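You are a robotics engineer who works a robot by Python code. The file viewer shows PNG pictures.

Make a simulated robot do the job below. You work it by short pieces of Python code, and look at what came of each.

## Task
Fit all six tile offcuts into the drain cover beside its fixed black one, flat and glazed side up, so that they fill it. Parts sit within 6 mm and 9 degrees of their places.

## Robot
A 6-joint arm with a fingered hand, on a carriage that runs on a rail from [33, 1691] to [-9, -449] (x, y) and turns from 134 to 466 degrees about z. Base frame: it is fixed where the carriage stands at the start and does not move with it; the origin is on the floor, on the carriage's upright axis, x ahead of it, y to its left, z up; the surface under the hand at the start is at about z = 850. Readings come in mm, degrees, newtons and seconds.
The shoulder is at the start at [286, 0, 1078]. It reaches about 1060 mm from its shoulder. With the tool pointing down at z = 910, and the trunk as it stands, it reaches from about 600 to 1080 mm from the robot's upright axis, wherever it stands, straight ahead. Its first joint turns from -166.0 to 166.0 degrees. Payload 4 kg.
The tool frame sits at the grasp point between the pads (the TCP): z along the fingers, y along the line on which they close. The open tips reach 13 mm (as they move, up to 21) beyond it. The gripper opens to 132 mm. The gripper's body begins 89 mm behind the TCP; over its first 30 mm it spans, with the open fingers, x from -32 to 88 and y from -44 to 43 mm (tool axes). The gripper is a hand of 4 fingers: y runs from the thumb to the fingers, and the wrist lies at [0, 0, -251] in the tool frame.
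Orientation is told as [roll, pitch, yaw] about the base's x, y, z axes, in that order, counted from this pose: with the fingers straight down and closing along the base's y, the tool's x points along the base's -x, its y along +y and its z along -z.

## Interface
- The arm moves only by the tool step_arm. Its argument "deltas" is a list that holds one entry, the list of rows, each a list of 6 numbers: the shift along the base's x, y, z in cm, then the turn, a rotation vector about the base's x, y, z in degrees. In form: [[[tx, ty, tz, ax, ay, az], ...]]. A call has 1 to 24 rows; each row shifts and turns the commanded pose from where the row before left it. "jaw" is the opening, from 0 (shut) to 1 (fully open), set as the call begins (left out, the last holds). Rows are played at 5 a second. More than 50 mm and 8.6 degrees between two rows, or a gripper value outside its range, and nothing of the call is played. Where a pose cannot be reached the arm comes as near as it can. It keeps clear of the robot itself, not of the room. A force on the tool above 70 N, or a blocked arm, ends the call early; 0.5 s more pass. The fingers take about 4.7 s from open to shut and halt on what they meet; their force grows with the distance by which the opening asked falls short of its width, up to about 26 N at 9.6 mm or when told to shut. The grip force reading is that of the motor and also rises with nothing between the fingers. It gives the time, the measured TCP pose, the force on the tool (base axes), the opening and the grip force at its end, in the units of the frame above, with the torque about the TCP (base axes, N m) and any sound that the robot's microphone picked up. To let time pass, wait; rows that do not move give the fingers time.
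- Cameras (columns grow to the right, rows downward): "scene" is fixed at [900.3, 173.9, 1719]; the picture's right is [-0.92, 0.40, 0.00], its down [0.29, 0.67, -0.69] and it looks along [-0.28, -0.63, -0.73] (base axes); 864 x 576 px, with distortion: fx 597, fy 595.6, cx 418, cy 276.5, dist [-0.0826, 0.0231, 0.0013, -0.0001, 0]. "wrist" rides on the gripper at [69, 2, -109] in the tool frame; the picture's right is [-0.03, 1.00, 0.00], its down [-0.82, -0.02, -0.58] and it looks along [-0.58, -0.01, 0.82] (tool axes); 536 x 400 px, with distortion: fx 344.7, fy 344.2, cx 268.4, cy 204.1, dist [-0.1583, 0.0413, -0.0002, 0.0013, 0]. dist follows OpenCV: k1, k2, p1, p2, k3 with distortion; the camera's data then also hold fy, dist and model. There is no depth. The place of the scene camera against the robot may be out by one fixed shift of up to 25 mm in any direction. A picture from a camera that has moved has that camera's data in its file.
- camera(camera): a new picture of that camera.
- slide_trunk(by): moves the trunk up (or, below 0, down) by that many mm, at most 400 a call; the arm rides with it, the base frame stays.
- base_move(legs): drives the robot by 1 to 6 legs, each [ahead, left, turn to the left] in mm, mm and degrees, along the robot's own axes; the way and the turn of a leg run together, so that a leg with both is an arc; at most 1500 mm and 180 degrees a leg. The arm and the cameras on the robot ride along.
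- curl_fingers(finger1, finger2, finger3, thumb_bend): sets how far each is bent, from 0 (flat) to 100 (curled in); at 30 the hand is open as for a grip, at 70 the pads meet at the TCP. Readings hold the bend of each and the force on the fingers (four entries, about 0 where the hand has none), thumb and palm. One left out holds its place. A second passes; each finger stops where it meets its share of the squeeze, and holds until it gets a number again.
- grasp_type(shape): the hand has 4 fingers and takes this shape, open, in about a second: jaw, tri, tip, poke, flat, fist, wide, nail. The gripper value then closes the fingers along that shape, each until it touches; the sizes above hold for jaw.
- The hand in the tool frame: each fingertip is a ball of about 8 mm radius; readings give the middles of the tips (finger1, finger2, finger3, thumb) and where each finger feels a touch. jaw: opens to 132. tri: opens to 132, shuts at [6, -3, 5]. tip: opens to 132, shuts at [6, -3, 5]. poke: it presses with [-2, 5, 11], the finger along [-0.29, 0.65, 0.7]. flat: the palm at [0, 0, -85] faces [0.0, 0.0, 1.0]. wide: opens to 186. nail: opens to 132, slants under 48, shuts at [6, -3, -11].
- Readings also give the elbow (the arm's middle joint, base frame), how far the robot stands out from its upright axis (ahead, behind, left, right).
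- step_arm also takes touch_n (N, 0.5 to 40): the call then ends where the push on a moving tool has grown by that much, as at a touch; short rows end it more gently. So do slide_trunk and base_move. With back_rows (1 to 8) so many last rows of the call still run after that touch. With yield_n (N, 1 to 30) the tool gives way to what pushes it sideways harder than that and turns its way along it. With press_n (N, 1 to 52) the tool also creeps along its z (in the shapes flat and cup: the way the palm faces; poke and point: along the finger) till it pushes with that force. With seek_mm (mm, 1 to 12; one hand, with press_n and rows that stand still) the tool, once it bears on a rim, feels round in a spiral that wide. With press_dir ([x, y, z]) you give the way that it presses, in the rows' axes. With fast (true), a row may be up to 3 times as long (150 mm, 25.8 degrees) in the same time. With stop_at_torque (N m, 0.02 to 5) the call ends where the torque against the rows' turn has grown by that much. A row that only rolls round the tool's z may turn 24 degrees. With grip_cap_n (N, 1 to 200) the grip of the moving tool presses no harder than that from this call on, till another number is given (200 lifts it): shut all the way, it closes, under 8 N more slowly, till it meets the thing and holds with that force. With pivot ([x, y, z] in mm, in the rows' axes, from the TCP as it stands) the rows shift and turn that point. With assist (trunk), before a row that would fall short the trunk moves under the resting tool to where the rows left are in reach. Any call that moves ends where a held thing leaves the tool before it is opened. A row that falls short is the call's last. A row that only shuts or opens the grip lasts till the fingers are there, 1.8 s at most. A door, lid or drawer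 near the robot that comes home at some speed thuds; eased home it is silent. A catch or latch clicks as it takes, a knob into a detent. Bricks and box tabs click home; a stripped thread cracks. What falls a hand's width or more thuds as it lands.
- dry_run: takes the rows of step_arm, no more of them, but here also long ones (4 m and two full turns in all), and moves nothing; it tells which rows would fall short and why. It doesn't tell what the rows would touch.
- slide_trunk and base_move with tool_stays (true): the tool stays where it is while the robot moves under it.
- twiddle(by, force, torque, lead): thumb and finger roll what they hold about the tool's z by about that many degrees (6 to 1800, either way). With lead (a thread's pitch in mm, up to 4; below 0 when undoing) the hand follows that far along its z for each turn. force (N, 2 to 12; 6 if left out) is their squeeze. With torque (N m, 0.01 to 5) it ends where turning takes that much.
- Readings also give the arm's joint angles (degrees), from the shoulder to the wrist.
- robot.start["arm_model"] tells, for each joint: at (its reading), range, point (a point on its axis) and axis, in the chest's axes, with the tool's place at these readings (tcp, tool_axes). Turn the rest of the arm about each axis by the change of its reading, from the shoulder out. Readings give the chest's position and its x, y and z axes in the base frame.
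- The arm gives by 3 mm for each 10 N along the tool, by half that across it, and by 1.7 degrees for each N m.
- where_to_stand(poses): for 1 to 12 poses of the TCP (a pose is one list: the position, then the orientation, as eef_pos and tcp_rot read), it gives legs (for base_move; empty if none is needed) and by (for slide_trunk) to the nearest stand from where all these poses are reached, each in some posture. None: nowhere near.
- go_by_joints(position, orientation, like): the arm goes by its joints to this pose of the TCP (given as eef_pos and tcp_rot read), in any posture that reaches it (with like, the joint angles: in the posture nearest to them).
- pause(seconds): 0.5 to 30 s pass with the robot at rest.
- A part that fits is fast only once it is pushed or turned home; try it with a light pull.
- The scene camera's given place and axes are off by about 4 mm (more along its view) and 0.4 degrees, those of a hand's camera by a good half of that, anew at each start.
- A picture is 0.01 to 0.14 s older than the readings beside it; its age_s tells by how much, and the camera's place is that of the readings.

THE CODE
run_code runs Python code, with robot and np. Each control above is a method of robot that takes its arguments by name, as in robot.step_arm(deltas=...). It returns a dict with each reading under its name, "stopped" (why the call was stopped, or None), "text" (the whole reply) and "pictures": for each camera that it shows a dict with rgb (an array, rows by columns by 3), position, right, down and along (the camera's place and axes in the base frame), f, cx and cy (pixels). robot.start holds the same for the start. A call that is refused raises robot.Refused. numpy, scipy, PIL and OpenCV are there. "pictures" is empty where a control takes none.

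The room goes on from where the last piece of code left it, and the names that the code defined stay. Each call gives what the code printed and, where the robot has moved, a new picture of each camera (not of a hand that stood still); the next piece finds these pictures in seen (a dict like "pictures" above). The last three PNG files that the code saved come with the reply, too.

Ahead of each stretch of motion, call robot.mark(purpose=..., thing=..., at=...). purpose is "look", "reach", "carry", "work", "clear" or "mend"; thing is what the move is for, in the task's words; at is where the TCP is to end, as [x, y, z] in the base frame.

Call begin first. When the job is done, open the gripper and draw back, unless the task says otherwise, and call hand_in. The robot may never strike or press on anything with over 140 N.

Request:
begin()

```text
The code runs in /workdir/runs/start0.
clock: 0.0
eef_pos: [623.6, 28.9, 1116.7]
tcp_rot: [0.0, 0.0, 0.0]
wrist_force: [-0.1, 0.5, -0.6]
moment: [0.02, 0.03, 0.01]
width: 132.1
finger_force: 0.2
shape: jaw
bend: [30.0, 30.0, 30.0, 30.0]
finger forces: [0.0, 0.0, 0.0, 0.1, 0.0, 0.0]
fingertips: [[18.0, 74.4, 4.4], [-18.3, 74.3, 5.2], [-18.2, -73.3, 5.3], [18.1, -74.0, 5.0]]
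joint angles: [-4.9, -7.5, 0.0, 124.4, 0.0, 63.1, -85.1]
elbow: [270.1, -1.7, 1503.7]
trunk travel left (down, up): [-393.0, 235.0]
robot x, y, heading: [-0.9, -0.4, 0.1]
stands out: [671.0, 300.0, 1923.0, 681.0]
chest position: [286.2, 0.1, 1078.9]
chest axes: [[1.0, 0.0, 0.0], [0.0, 1.0, 0.0], [0.0, 0.0, 1.0]]
at 0 s; pictures: scene, wrist
```

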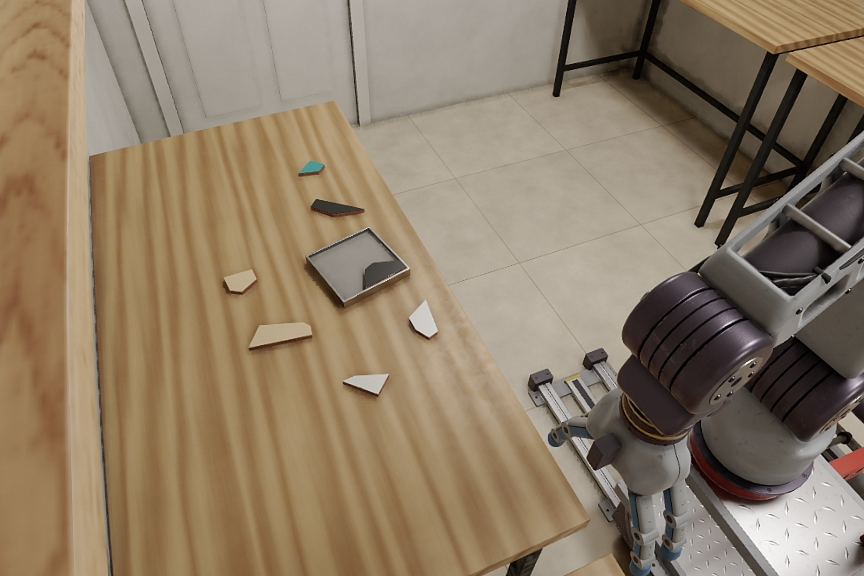

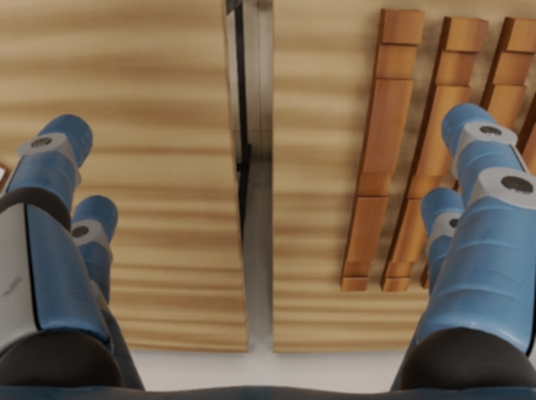

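```python
import numpy as np, cv2, os
from PIL import Image
print(robot.start.keys())
print(robot.start['text'])
for k,v in robot.start['pictures'].items():
    print(k,{a:b for a,b in v.items() if a!='rgb'})
print(robot.start['arm_model'])
S=robot.start['pictures']['scene']
im=S['rgb']
Image.fromarray(im[140:420,200:460]).resize((1040,1120),Image.BICUBIC).save('crop.png')
print(os.getcwd(), os.listdir('.'))
```

```text
dict_keys(['stopped', 'text', 'clock', 'eef_pos', 'tcp_rot', 'wrist_force', 'moment', 'width', 'finger_force', 'shape', 'bend', 'finger forces', 'fingertips', 'joint angles', 'elbow', 'trunk travel left (down, up)', 'robot x, y, heading', 'stands out', 'chest position', 'chest axes', 'pictures', 'arm_model'])
clock: 0.0
eef_pos: [623.6, 28.9, 1116.7]
tcp_rot: [0.0, 0.0, 0.0]
wrist_force: [-0.1, 0.5, -0.6]
moment: [0.02, 0.03, 0.01]
width: 132.1
finger_force: 0.2
shape: jaw
bend: [30.0, 30.0, 30.0, 30.0]
finger forces: [0.0, 0.0, 0.0, 0.1, 0.0, 0.0]
fingertips: [[18.0, 74.4, 4.4], [-18.3, 74.3, 5.2], [-18.2, -73.3, 5.3], [18.1, -74.0, 5.0]]
joint angles: [-4.9, -7.5, 0.0, 124.4, 0.0, 63.1, -85.1]
elbow: [270.1, -1.7, 1503.7]
trunk travel left (down, up): [-393.0, 235.0]
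robot x, y, heading: [-0.9, -0.4, 0.1]
stands out: [671.0, 300.0, 1923.0, 681.0]
chest position: [286.2, 0.1, 1078.9]
chest axes: [[1.0, 0.0, 0.0], [0.0, 1.0, 0.0], [0.0, 0.0, 1.0]]
scene {'position': array([ 900.3,  173.9, 1719. ]), 'right': array([-0.9155,  0.4023,  0.    ]), 'down': array([ 0.2927,  0.666 , -0.6861]), 'along': array([-0.276 , -0.6281, -0.7275]), 'f': 597.0, 'cx': 418.0, 'cy': 276.5, 'fy': 595.6, 'dist': array([-0.0826,  0.0231,  0.0013, -0.0001,  0.    ]), 'model': 'radial', 'age_s': 0.088}
wrist {'position': array([ 554.4,   30.8, 1227.1]), 'right': array([ 2.410e-02,  9.997e-01, -2.000e-04]), 'down': array([ 0.8146, -0.0194,  0.5797]), 'along': array([ 0.5796, -0.0141, -0.8148]), 'f': 344.7, 'cx': 268.4, 'cy': 204.1, 'fy': 344.2, 'dist': array([-0.1583,  0.0413, -0.0002,  0.0013,  0.    ]), 'model': 'radial', 'age_s': 0.084}
{'at': [-4.94, -7.48, 0.0, 124.43, 0.0, 63.05, -85.06], 'range': [[-164.0, 164.0], [-84.0, 118.0], [0.0, 0.0], [2.0, 147.0], [-164.0, 164.0], [-115.0, 115.0], [-172.0, 172.0]], 'point': [[0.0, 0.0, -162.5], [0.0, 0.0, 0.0], [-16.5, -1.4, 126.1], [-15.4, -1.3, 425.6], [109.5, 9.5, 406.8], [336.6, 29.1, 290.9], [336.6, 29.1, 220.9]], 'axis': [[0.0, 0.0, -1.0], [-0.0861, 0.9963, 0.0], [0.0, 0.0, 0.0], [-0.0861, 0.9963, 0.0], [0.8881, 0.0768, -0.4531], [-0.0862, 0.9963, 0.0], [0.0, 0.0, -1.0]], 'slides': [False, False, False, False, False, False, False], 'tcp': [336.6, 29.1, 39.6], 'tool_axes': [[-1.0, -0.0001, 0.0], [-0.0001, 1.0, 0.0], [0.0, 0.0, -1.0]]}
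/workdir/runs/start0 ['now.json', 'crop.png', '.link', '.new', '.mark', '.shown', 'printed.txt', 'pics']
at 0 s; pictures: crop.png
```

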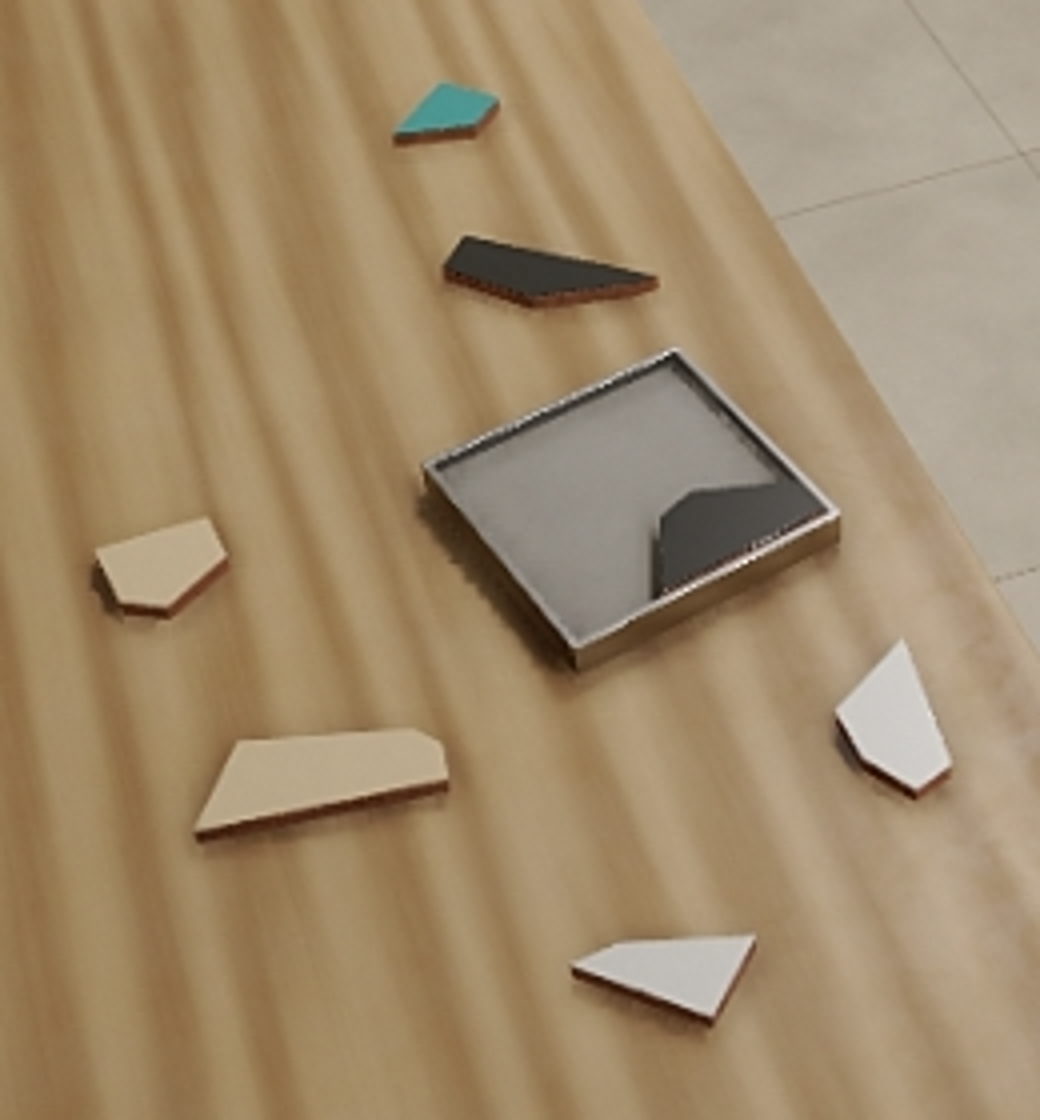

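```python
def K_of(c): return np.array([[c['f'],0,c['cx']],[0,c['fy'],c['cy']],[0,0,1.]])
def Rc(c): return np.array([c['right'],c['down'],c['along']],float)
def proj(c,P):
    P=np.atleast_2d(np.array(P,float))
    q=(P-np.array(c['position']))@Rc(c).T
    x=q[:,0]/q[:,2]; y=q[:,1]/q[:,2]
    k1,k2,p1,p2,k3=c['dist']
    r2=x*x+y*y
    d=1+k1*r2+k2*r2**2+k3*r2**3
    xd=x*d+2*p1*x*y+p2*(r2+2*x*x); yd=y*d+p1*(r2+2*y*y)+2*p2*x*y
    return np.c_[c['f']*xd+c['cx'],c['fy']*yd+c['cy']]
def rays(c,uv):
    uv=np.array(uv,float).reshape(-1,1,2)
    n=cv2.undistortPointsIter(uv,K_of(c),np.array(c['dist'],float),None,None,(cv2.TERM_CRITERIA_COUNT|cv2.TERM_CRITERIA_EPS,100,1e-10)).reshape(-1,2)
    return np.c_[n,np.ones(len(n))]@Rc(c)
def back(c,uv,z):
    d=rays(c,uv); p=np.array(c['position'])
    t=(z-p[2])/d[:,2]
    return p+d*t[:,None]
def ortho(c,img,x0,x1,y0,y1,z,s,interp=cv2.INTER_CUBIC):
    # picture: right = +x, up = +y
    xs=np.arange(x0,x1,1/s); ys=np.arange(y1,y0,-1/s)
    X,Y=np.meshgrid(xs,ys)
    uv=proj(c,np.c_[X.ravel(),Y.ravel(),np.full(X.size,z)])
    return cv2.remap(img,uv[:,0].reshape(X.shape).astype(np.float32),uv[:,1].reshape(X.shape).astype(np.float32),interp)
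ims=[]
for i in range(8):
    r=robot.camera(camera='scene'); ims.append(r['pictures']['scene']['rgb'].astype(np.float32))
print([np.abs(a-ims[0]).mean() for a in ims])
S0=dict(S); S0['rgb']=np.mean(ims,0)
for n,uv in dict(teal=(312,167),black=(335,207),cover=(357,265),beigeS=(240,281),beigeL=(281,334),white5=(424,319),white4=(368,383)).items():
    print(n,back(S0,uv,858).round(1))
print(back(S0,[(335,101),(588,521),(90,156)],850))
```

```text
[np.float32(0.0), np.float32(0.81737006), np.float32(0.81714034), np.float32(0.81602716), np.float32(0.81635064), np.float32(0.8164243), np.float32(0.816362), np.float32(0.8160466)]
teal [[  661.4 -1006.2   858. ]]
black [[ 657.4 -840.1  858. ]]
cover [[ 673.6 -648.4  858. ]]
beigeS [[ 901.6 -700.4  858. ]]
beigeL [[ 860.7 -537.8  858. ]]
white5 [[ 607.2 -465.4  858. ]]
white4 [[ 751.8 -375.3  858. ]]
[[  510.68310594 -1291.99129343   850.        ]
 [  541.02130874   -25.65133543   850.        ]
 [ 1168.03060078 -1304.29447181   850.        ]]
at 0 s; pictures: none, as the robot has not moved
```

```python
o=ortho(S0,S0['rgb'],520,980,-1080,-300,858,2)
Image.fromarray(np.clip(o,0,255).astype(np.uint8)).save('ortho.png')
def zoom(img,u0,v0,u1,v1,k,name,gamma=1):
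    a=np.clip(img[v0:v1,u0:u1],0,255).astype(np.float32)
    a=cv2.resize(a,None,fx=k,fy=k,interpolation=cv2.INTER_CUBIC)
    a=255*(np.clip(a,0,255)/255)**gamma
    Image.fromarray(a.astype(np.uint8)).save(name)
zoom(S0['rgb'],298,218,418,314,10,'cov.png',0.8)
```

```text
at 0 s; pictures: ortho.png, cov.png
```

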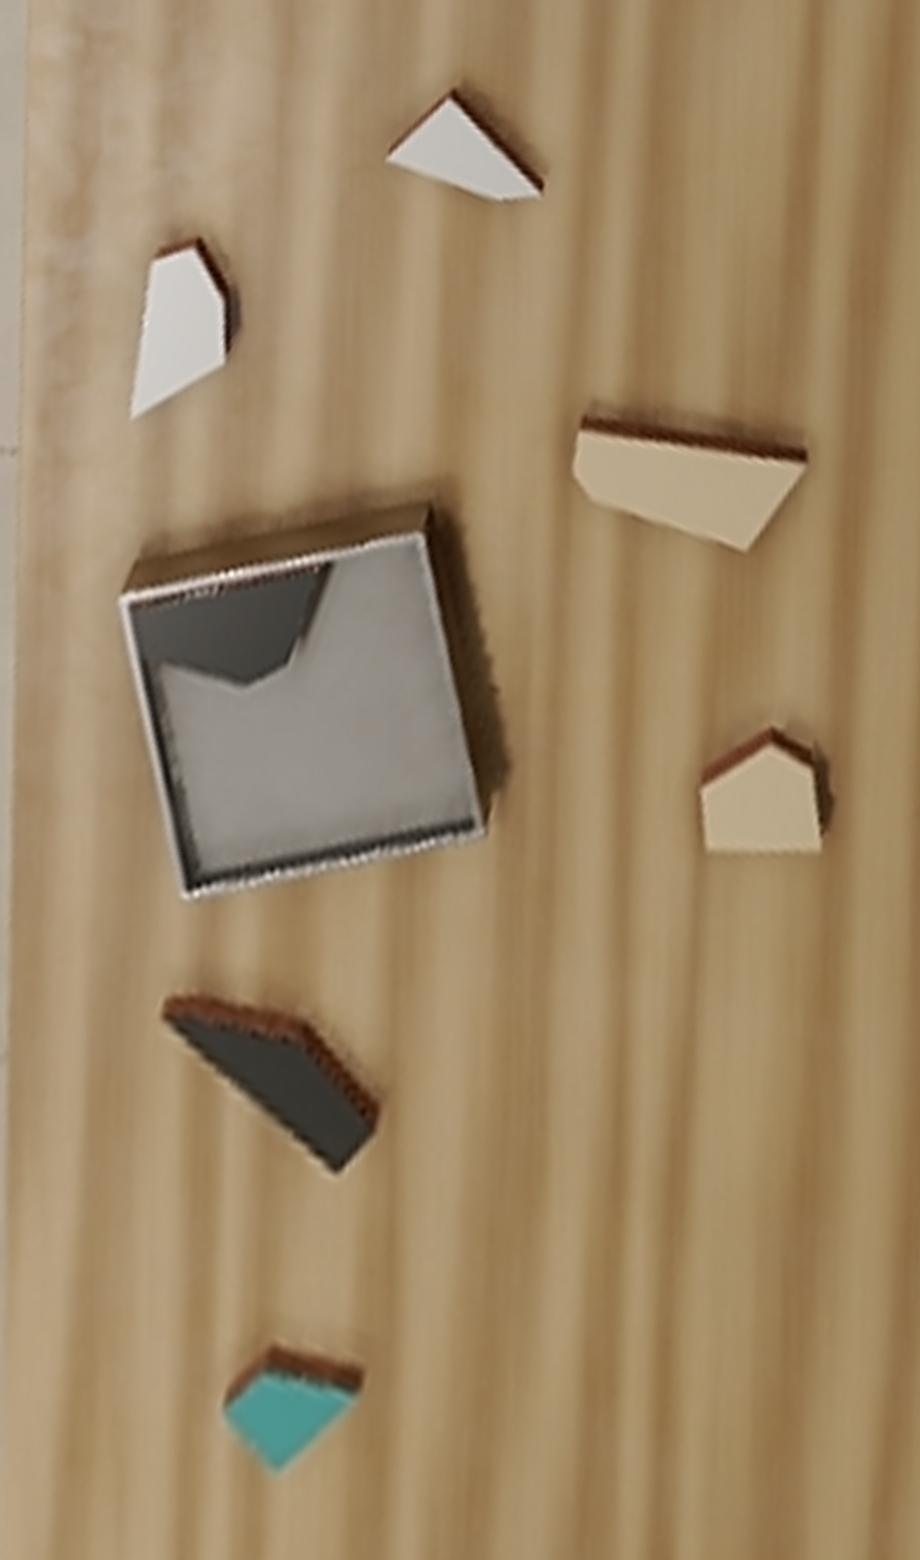

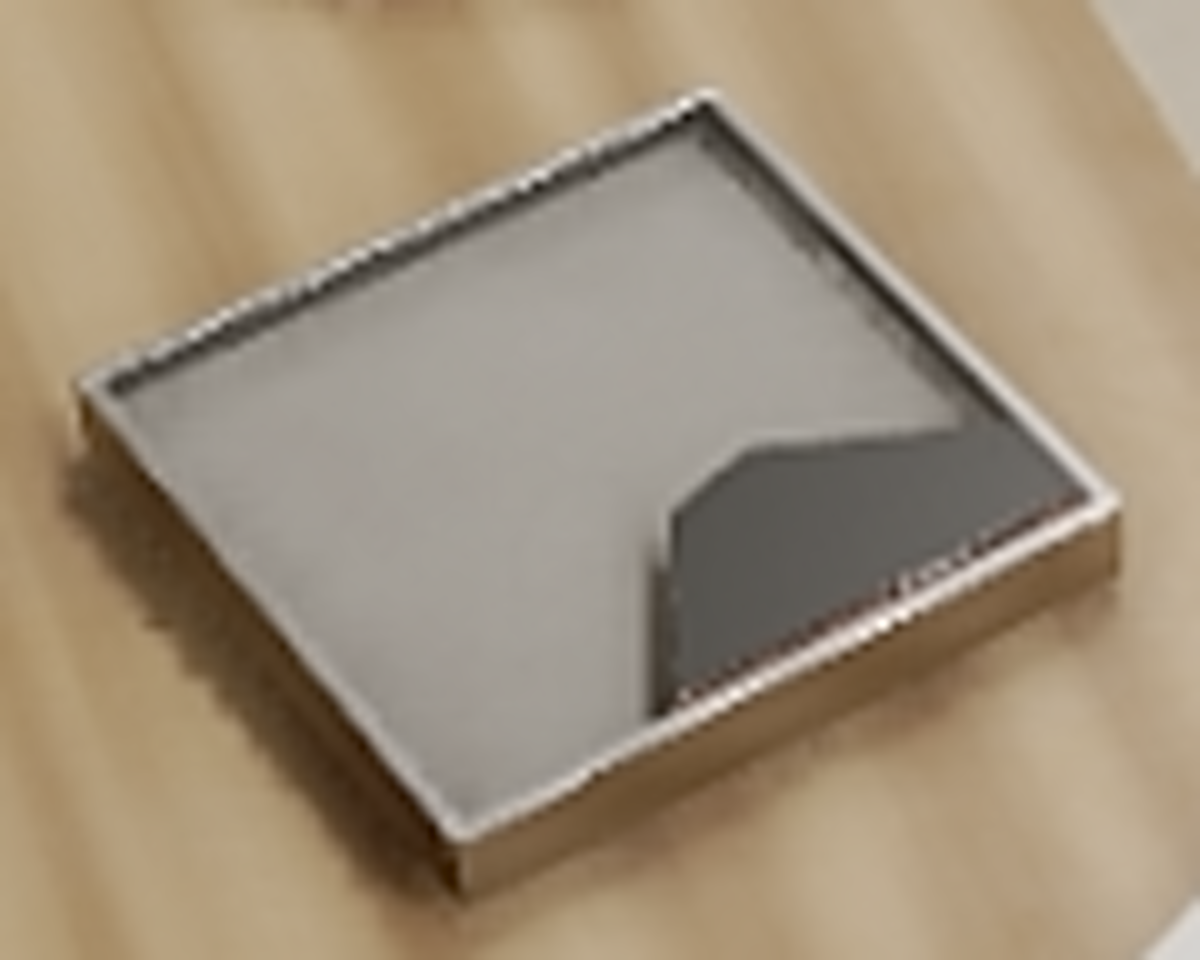

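```python
rough=dict(white4=[(388,158),(497,201),(541,195),(452,98)],
white5=[(153,262),(132,419),(224,364),(222,298),(195,248)],
beigeL=[(580,431),(573,473),(594,501),(746,551),(806,463)],
beigeS=[(702,791),(707,850),(821,851),(812,769),(771,744)],
black=[(165,1017),(338,1174),(376,1128),(297,1043)],
teal=[(224,1411),(277,1474),(358,1395),(268,1370)],
fixed=[(132,606),(147,657),(245,688),(289,664),(330,565)])
P0={k:np.array([(520+u/2,-300-v/2) for u,v in p]) for k,p in rough.items()}
def area(p): return 0.5*np.sum(p[:,0]*np.roll(p[:,1],-1)-np.roll(p[:,0],-1)*p[:,1])
def cent(p):
    q=np.roll(p,-1,0); cr=p[:,0]*q[:,1]-q[:,0]*p[:,1]
    return ((p+q)*cr[:,None]).sum(0)/(3*cr.sum())
def desc(p):
    e=np.roll(p,-1,0)-p; L=np.linalg.norm(e,axis=1); a=np.degrees(np.arctan2(e[:,1],e[:,0]))
    ang=180-((a-np.roll(a,1))%360)
    return 'area %.0f L %s ang %s dir %s'%(area(p),L.round(1),ang.round(1),a.round(1))
tiles=[]
for k,p in P0.items():
    print(k,desc(p))
    c=cent(p)
    if k!='fixed':
        o=np.clip(ortho(S0,S0['rgb'],c[0]-70,c[0]+70,c[1]-60,c[1]+60,858,3.5),0,255).astype(np.uint8)[:420,:490].copy()
        for q in p: cv2.circle(o,(int((q[0]-c[0]+70)*3.5),int((c[1]+60-q[1])*3.5)),2,(255,0,0),-1)
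        tiles.append(o)
print(sum(area(p) for p in P0.values())**.5)
Image.fromarray(np.vstack([np.hstack(tiles[:3]),np.hstack(tiles[3:])])).save('t.png')
```

```text
white4 area 1762 L [58.6 22.2 65.8 43.9] ang [ 64.7 150.7  55.2  89.4] dir [ -21.5    7.8  132.5 -136.8]
white5 area 2531 L [79.2 53.6 33.  28.4 22.1] ang [116.1  51.5 119.1 153.4  99.9] dir [ -97.6   30.9   91.7  118.4 -161.6]
beigeL area 4103 L [ 21.3  17.5  80.   53.3 114.1] ang [ 91.4 133.7 145.1 106.1  63.8] dir [-99.5 -53.1 -18.2  55.7 171.9]
beigeS area 2449 L [29.6 57.  41.2 24.  41.7] ang [119.4  95.3  83.2 127.6 114.4] dir [ -85.2   -0.5   96.3  148.6 -145.7]
black area 2886 L [116.8  29.8  58.   67.3] ang [ 31.1  87.3  97.5 144. ] dir [-42.2  50.4 132.9 168.9]
teal area 1760 L [41.2 56.6 46.7 30.1] ang [ 92.9  85.8  59.8 121.5] dir [ -49.9   44.3  164.5 -137. ]
fixed area 3597 L [ 26.6  51.4  25.1  53.6 101.1] ang [ 85.3 123.9 133.8 141.1  55.8] dir [ -73.6  -17.6   28.6   67.5 -168.3]
138.15932831336434
at 0 s; pictures: t.png
```

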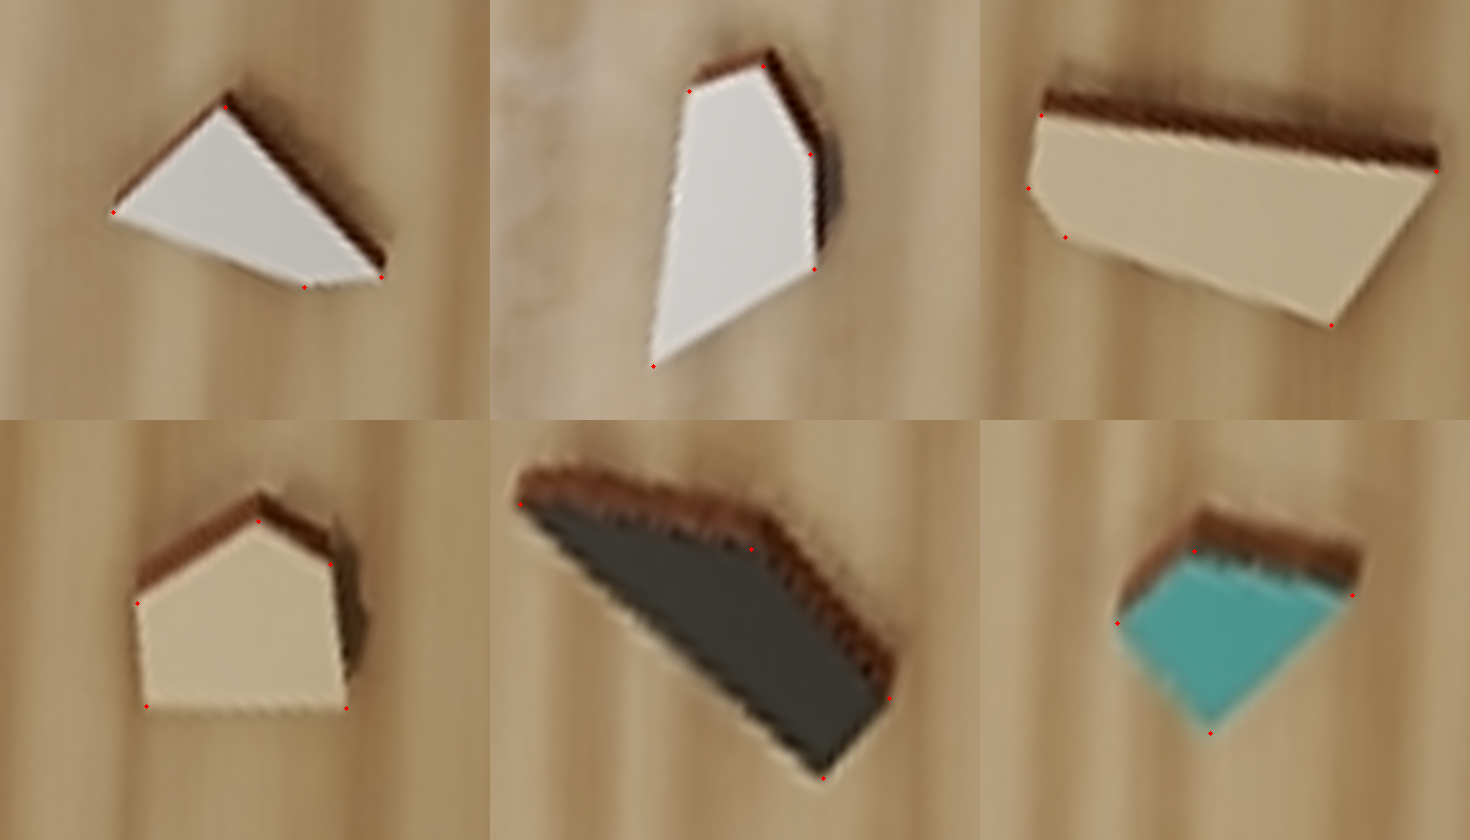

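```python
from scipy.optimize import least_squares
from scipy.spatial.transform import Rotation as Rot
def R2(a):
    a=np.radians(a); return np.array([[np.cos(a),-np.sin(a)],[np.sin(a),np.cos(a)]])
outer=np.array([(520+u/2,-300-v/2) for u,v in [(121,597),(183,899),(485,833),(424,533)]])
print(desc(outer))
def square(c,a,w,h=None):
    h=w if h is None else h
    return np.array([[-w,h],[-w,-h],[w,-h],[w,h]])/2@R2(a).T+c
inner=square(outer.mean(0),11.7,146)
# rim edges: 0 left,1 bottom,2 right,3 top
pairs=[('beigeL',4,'rim',0),('beigeL',0,'rim',1),('beigeL',3,'fixed',1),('beigeL',2,'white5',0),
('black',0,'rim',1),('black',1,'rim',2),('black',2,'beigeS',1),('white5',1,'black',3),('beigeL',1,'black',3),
('beigeS',2,'rim',2),('beigeS',3,'white4',1),('beigeS',4,'teal',0),('beigeS',0,'white5',2),
('white4',2,'rim',2),('white4',3,'rim',3),('white4',0,'teal',1),('teal',2,'fixed',3),('teal',3,'white5',3),('white5',4,'fixed',2)]
names=['black','beigeL','beigeS','white4','teal','white5']
def sd(poly,i,pts):
    a=poly[i]; b=poly[(i+1)%len(poly)]; e=(b-a)/np.linalg.norm(b-a); n=np.array([e[1],-e[0]])
    return (np.atleast_2d(pts)-a)@n
def solve_layout(P,inner,x0):
    def placed(x):
        Q={k:(P[k]-cent(P[k]))@R2(x[3*i+2]).T+x[3*i:3*i+2] for i,k in enumerate(names)}
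        Q['fixed']=P['fixed']; Q['rim']=inner; return Q
    def gaps(x):
        Q=placed(x); out=[]
        for a,i,b,j in pairs:
            d=sd(Q[b],j,Q[a][[i,(i+1)%len(Q[a])]])
            out.append(-d if b=='rim' else d)
        return np.array(out)
    isr=np.array([p[2]=='rim' for p in pairs])
    f=lambda x:(gaps(x)-np.where(isr,x[-1],x[-2])[:,None]).ravel()
    s=least_squares(f,x0,loss='soft_l1')
    return s.x,placed(s.x),gaps(s.x)
cc=outer.mean(0)
g=dict(black=(25,-55,53.9),beigeL=(-52,-15,109.8),beigeS=(43,-15,5.4),white4=(56,47,-30.8),teal=(22,30,83),white5=(-10,-10,10))
x0=np.r_[np.concatenate([np.r_[cc+R2(11.7)@np.array(g[k][:2]),g[k][2]] for k in names]),2,2]
xl,Q,G=solve_layout(P0,inner,x0)
print(xl.round(1))
for p,gg in zip(pairs,G): print(p,gg.round(1))
def draw_layout(Q,name,extra=None):
    c=Q['rim'].mean(0); s=4.5; im=np.full((900,900,3),255,np.uint8)
    T=lambda p:np.c_[(p[:,0]-c[0])*s+450,450-(p[:,1]-c[1])*s].round().astype(np.int32)
    for k,p in Q.items():
        cv2.polylines(im,[T(p)],True,(0,0,0),1,cv2.LINE_AA)
        if k!='rim': cv2.putText(im,k,tuple(int(v) for v in T(cent(p)[None])[0]),0,0.6,(200,0,0),1)
    for q in (extra or []): cv2.circle(im,tuple(int(v) for v in T(np.array(q)[None])[0]),int(8*s),(0,0,255),1)
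    Image.fromarray(im).save(name)
draw_layout(Q,'lay.png')
```

```text
area 23762 L [154.1 154.6 153.1 154.8] ang [90.3 89.3 90.8 89.6] dir [ -78.4   12.3  101.5 -168.1]
[ 707.8 -708.5   53.3  623.6 -684.4  109.8  719.2 -662.9    5.8  717.2
 -600.8  -31.1  691.3 -624.9   84.   665.6 -676.     9.7    2.9    1.2]
('beigeL', 4, 'rim', 0) [1.2 1.2]
('beigeL', 0, 'rim', 1) [0.8 0.3]
('beigeL', 3, 'fixed', 1) [0.  2.8]
('beigeL', 2, 'white5', 0) [3.5 2.8]
('black', 0, 'rim', 1) [2.3 0.9]
('black', 1, 'rim', 2) [0.8 1.8]
('black', 2, 'beigeS', 1) [2.5 3.4]
('white5', 1, 'black', 3) [3.8 2.4]
('beigeL', 1, 'black', 3) [1.3 5.7]
('beigeS', 2, 'rim', 2) [1.1 1.3]
('beigeS', 3, 'white4', 1) [3.7 2.8]
('beigeS', 4, 'teal', 0) [-0.7  3.6]
('beigeS', 0, 'white5', 2) [3.3 2.9]
('white4', 2, 'rim', 2) [1.3 1. ]
('white4', 3, 'rim', 3) [1.2 1.5]
('white4', 0, 'teal', 1) [3.1 2.1]
('teal', 2, 'fixed', 3) [2.2 3. ]
('teal', 3, 'white5', 3) [3.1 2.5]
('white5', 4, 'fixed', 2) [3.1 2.9]
at 0 s; pictures: lay.png
```

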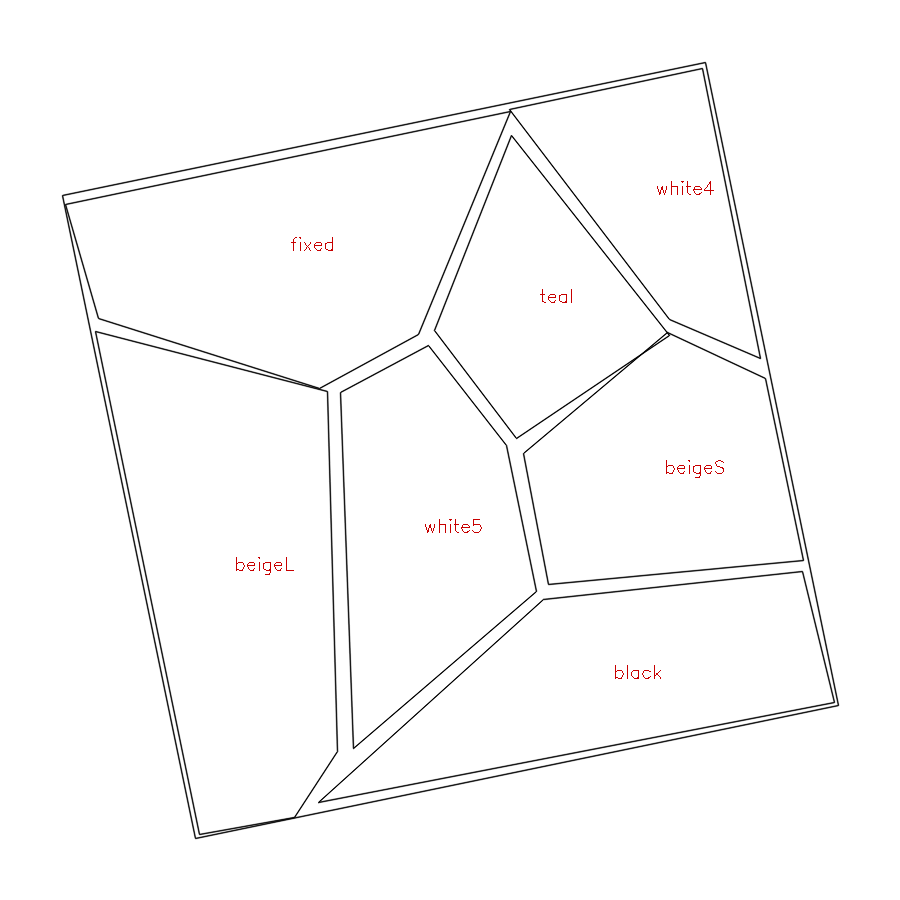

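```python
gedges=dict(black=(0,2),beigeL=(4,2),beigeS=(0,2),white4=(0,2),teal=(1,3),white5=(0,2))
def nrm(p,i):
    e=p[(i+1)%len(p)]-p[i]; e/=np.linalg.norm(e); return np.array([e[1],-e[0]])
def pinch(p,ij,shift=0):
    i,j=ij; ni,nj=nrm(p,i),nrm(p,j); d=nj-ni; d/=np.linalg.norm(d)
    c=cent(p)+shift*np.array([d[1],-d[0]])
    ti=(8-(c-p[i])@ni)/(d@ni); tj=(8-(c-p[j])@nj)/(d@nj)
    a,b=c+ti*d,c+tj*d
    return (a+b)/2,np.degrees(np.arctan2(d[1],d[0]))-90,tj-ti-16,a,b
ex=[];poses=[]
for i,k in enumerate(names):
    m,y,w,a,b=pinch(P0[k],gedges[k]); m2,y2,w2,a2,b2=pinch(Q[k],gedges[k]); ex+=[a2,b2]
    print(k,m.round(1),round(y,1),round(w,1),'->',m2.round(1),round(y+xl[3*i+2],1))
    poses+= [[*m,872,0,0,y],[*m2,890,0,0,y2]]
draw_layout(Q,'lay.png',ex)
poses=[[float(v) for v in p[:5]]+[float((p[5]+180)%360-180)] for p in poses]
r=robot.where_to_stand(poses=poses); print(r['text'])
```

```text
black [ 665.4 -842.9] -44.7 33.7 -> [ 707.5 -706.2] 8.6
beigeL [ 862.3 -543.7] -193.1 41.4 -> [ 624.8 -684.3] -83.4
beigeS [ 899.8 -703.3] -84.4 56.1 -> [ 717.4 -663.2] -78.7
white4 [ 751.9 -377.7] -34.5 31.4 -> [ 717.7 -600.5] -65.6
teal [  661.3 -1006. ] 43.6 40.6 -> [ 689.7 -626.1] 127.7
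white5 [ 611.8 -465. ] -92.9 39.5 -> [ 668.  -675.7] -83.2
legs: [[-8.7, -452.0, 0.0]]
by: 0.0
at 0 s; pictures: scene, wrist, lay.png
```

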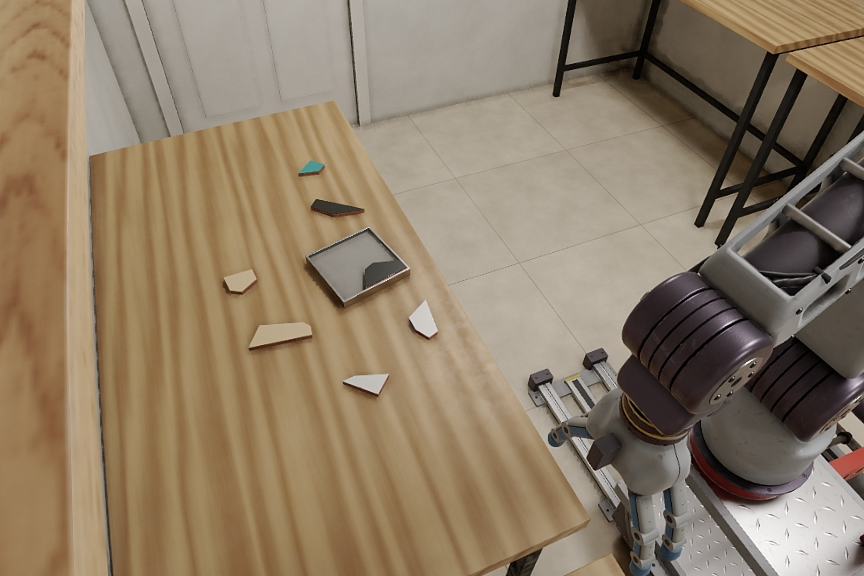

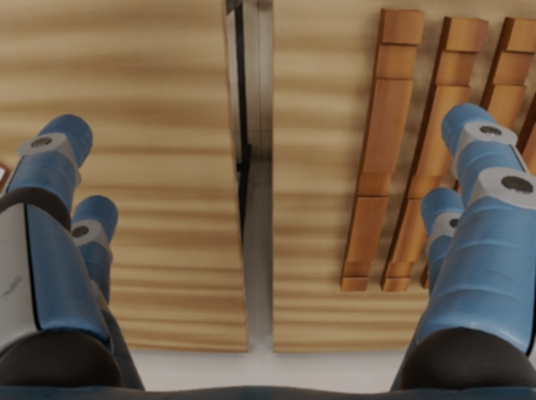

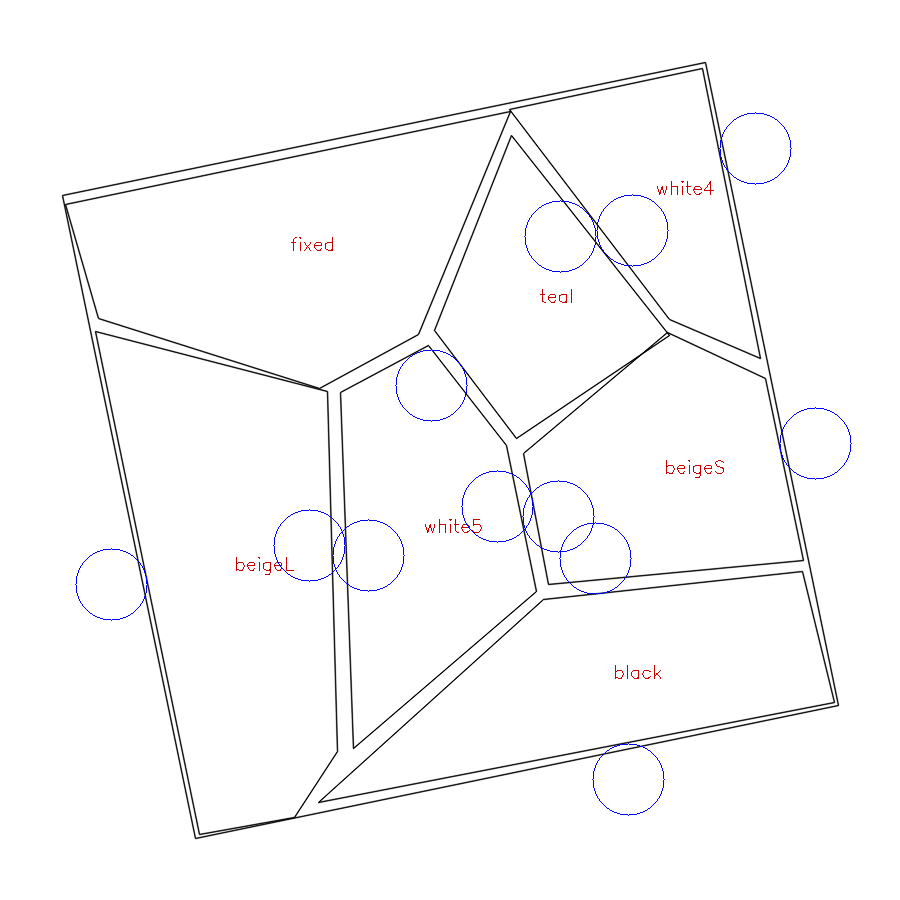

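```python
views=[]
def snap(cam='wrist',n=4,tag=''):
    L=[];r=None
    for i in range(n):
        r=robot.camera(camera=cam); L.append(r['pictures'][cam])
    c=dict(L[-1]); c['rgb']=np.mean([l['rgb'].astype(np.float32) for l in L],0); c['tag']=tag; c['cam']=cam
    c['read']={k:v for k,v in last.items() if k!='pictures'}
    views.append(c); return c
last=robot.start
c=snap(tag='start')
robot.mark(purpose='reach',thing='black tile offcut',at=[615,-420,1117])
last=robot.base_move(legs=[[-8.7,-448,0]])
print(last['text'])
c=snap(tag='v1')
print({a:b for a,b in c.items() if a not in('rgb','read')})
print({a:b for a,b in last['pictures']['wrist'].items() if a not in('rgb','read')})
print(robot.camera(camera='wrist')['text'])
```

```text
clock: 2.8
eef_pos: [614.3, -419.7, 1118.1]
tcp_rot: [0.0, 0.0, 0.0]
wrist_force: [0.1, 1.0, 1.1]
moment: [-0.04, -0.04, 0.0]
width: 132.1
finger_force: 0.0
shape: jaw
bend: [30.0, 30.0, 30.0, 30.0]
finger forces: [0.0, 0.0, 0.0, 0.0, 0.1, 0.1]
fingertips: [[18.0, 74.4, 4.4], [-18.3, 74.3, 5.2], [-18.2, -73.3, 5.3], [18.1, -74.0, 5.0]]
joint angles: [-4.9, -7.5, 0.0, 124.4, 0.0, 63.1, -85.1]
elbow: [262.3, -449.6, 1503.0]
trunk travel left (down, up): [-393.0, 235.0]
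robot x, y, heading: [-10.4, -448.2, 0.1]
stands out: [671.0, 300.0, 2371.0, 238.0]
chest position: [279.0, -447.8, 1078.5]
chest axes: [[1.0, 0.0, 0.0001], [0.0, 1.0, 0.0], [-0.0001, 0.0, 1.0]]
{'position': array([ 546.2, -416.6, 1226. ]), 'right': array([2.520e-02, 9.997e-01, 3.000e-04]), 'down': array([ 0.8157, -0.0207,  0.5782]), 'along': array([ 0.578 , -0.0143, -0.816 ]), 'f': 344.7, 'cx': 268.4, 'cy': 204.1, 'fy': 344.2, 'dist': array([-0.1583,  0.0413, -0.0002,  0.0013,  0.    ]), 'model': 'radial', 'age_s': 0.081, 'tag': 'v1', 'cam': 'wrist'}
Traceback (most recent call last):
  File "code7", line 17, in <module>
    print({a:b for a,b in last['pictures']['wrist'].items() if a not in('rgb','read')})
                          ~~~~~~~~~~~~~~~~^^^^^^^^^
KeyError: 'wrist'
at 3 s; pictures: scene, wrist
```

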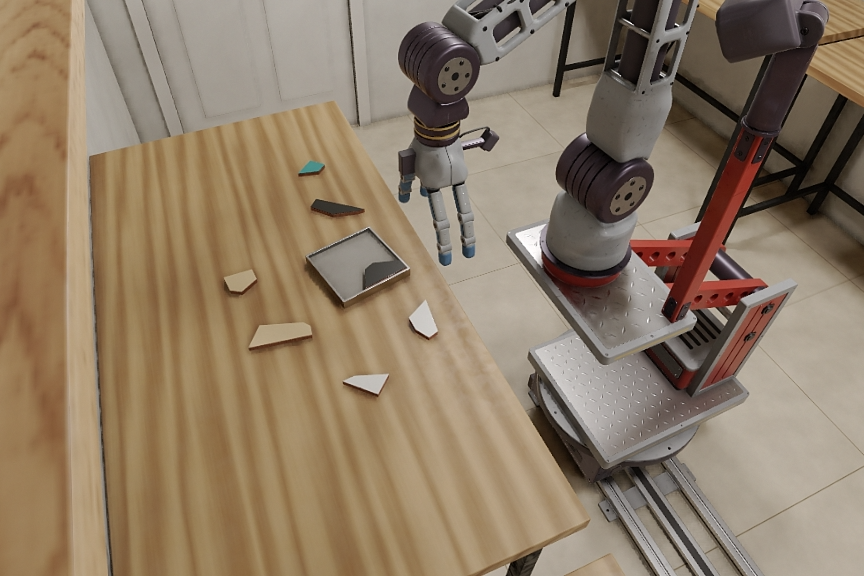

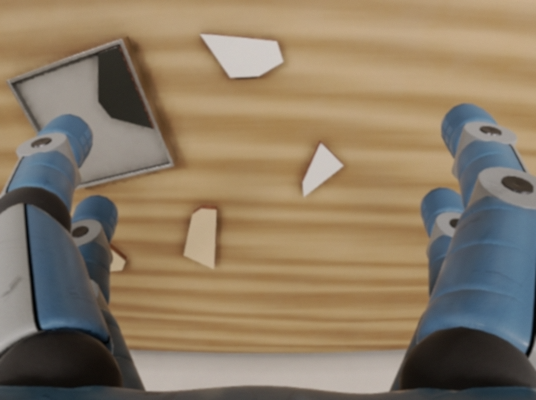

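```python
r=robot.camera(camera='wrist'); print(r.keys()); print(r['text']); print(r['pictures']['wrist']['position'],seen['wrist']['position'])
c=views[-1]
o=ortho(c,c['rgb'],520,980,-800,-300,858,2.5)
o=np.clip(o,0,255).astype(np.uint8).copy()
for k,p in list(P0.items())+[('o',outer)]:
    cv2.polylines(o,[np.c_[(p[:,0]-520)*2.5,(-300-p[:,1])*2.5].round().astype(np.int32)],True,(0,0,255),1)
Image.fromarray(o).save('o.png')
zoom(c['rgb'],0,10,360,290,4,'z.png')
cs=snap('scene',tag='s1')
zoom(cs['rgb'],380,110,520,280,6,'h.png')
```

```text
dict_keys(['stopped', 'text', 'taken', 'pictures'])
taken
[ 546.2 -416.6 1226. ] [ 546.2 -416.6 1226. ]
at 3 s; pictures: o.png, z.png, h.png
```

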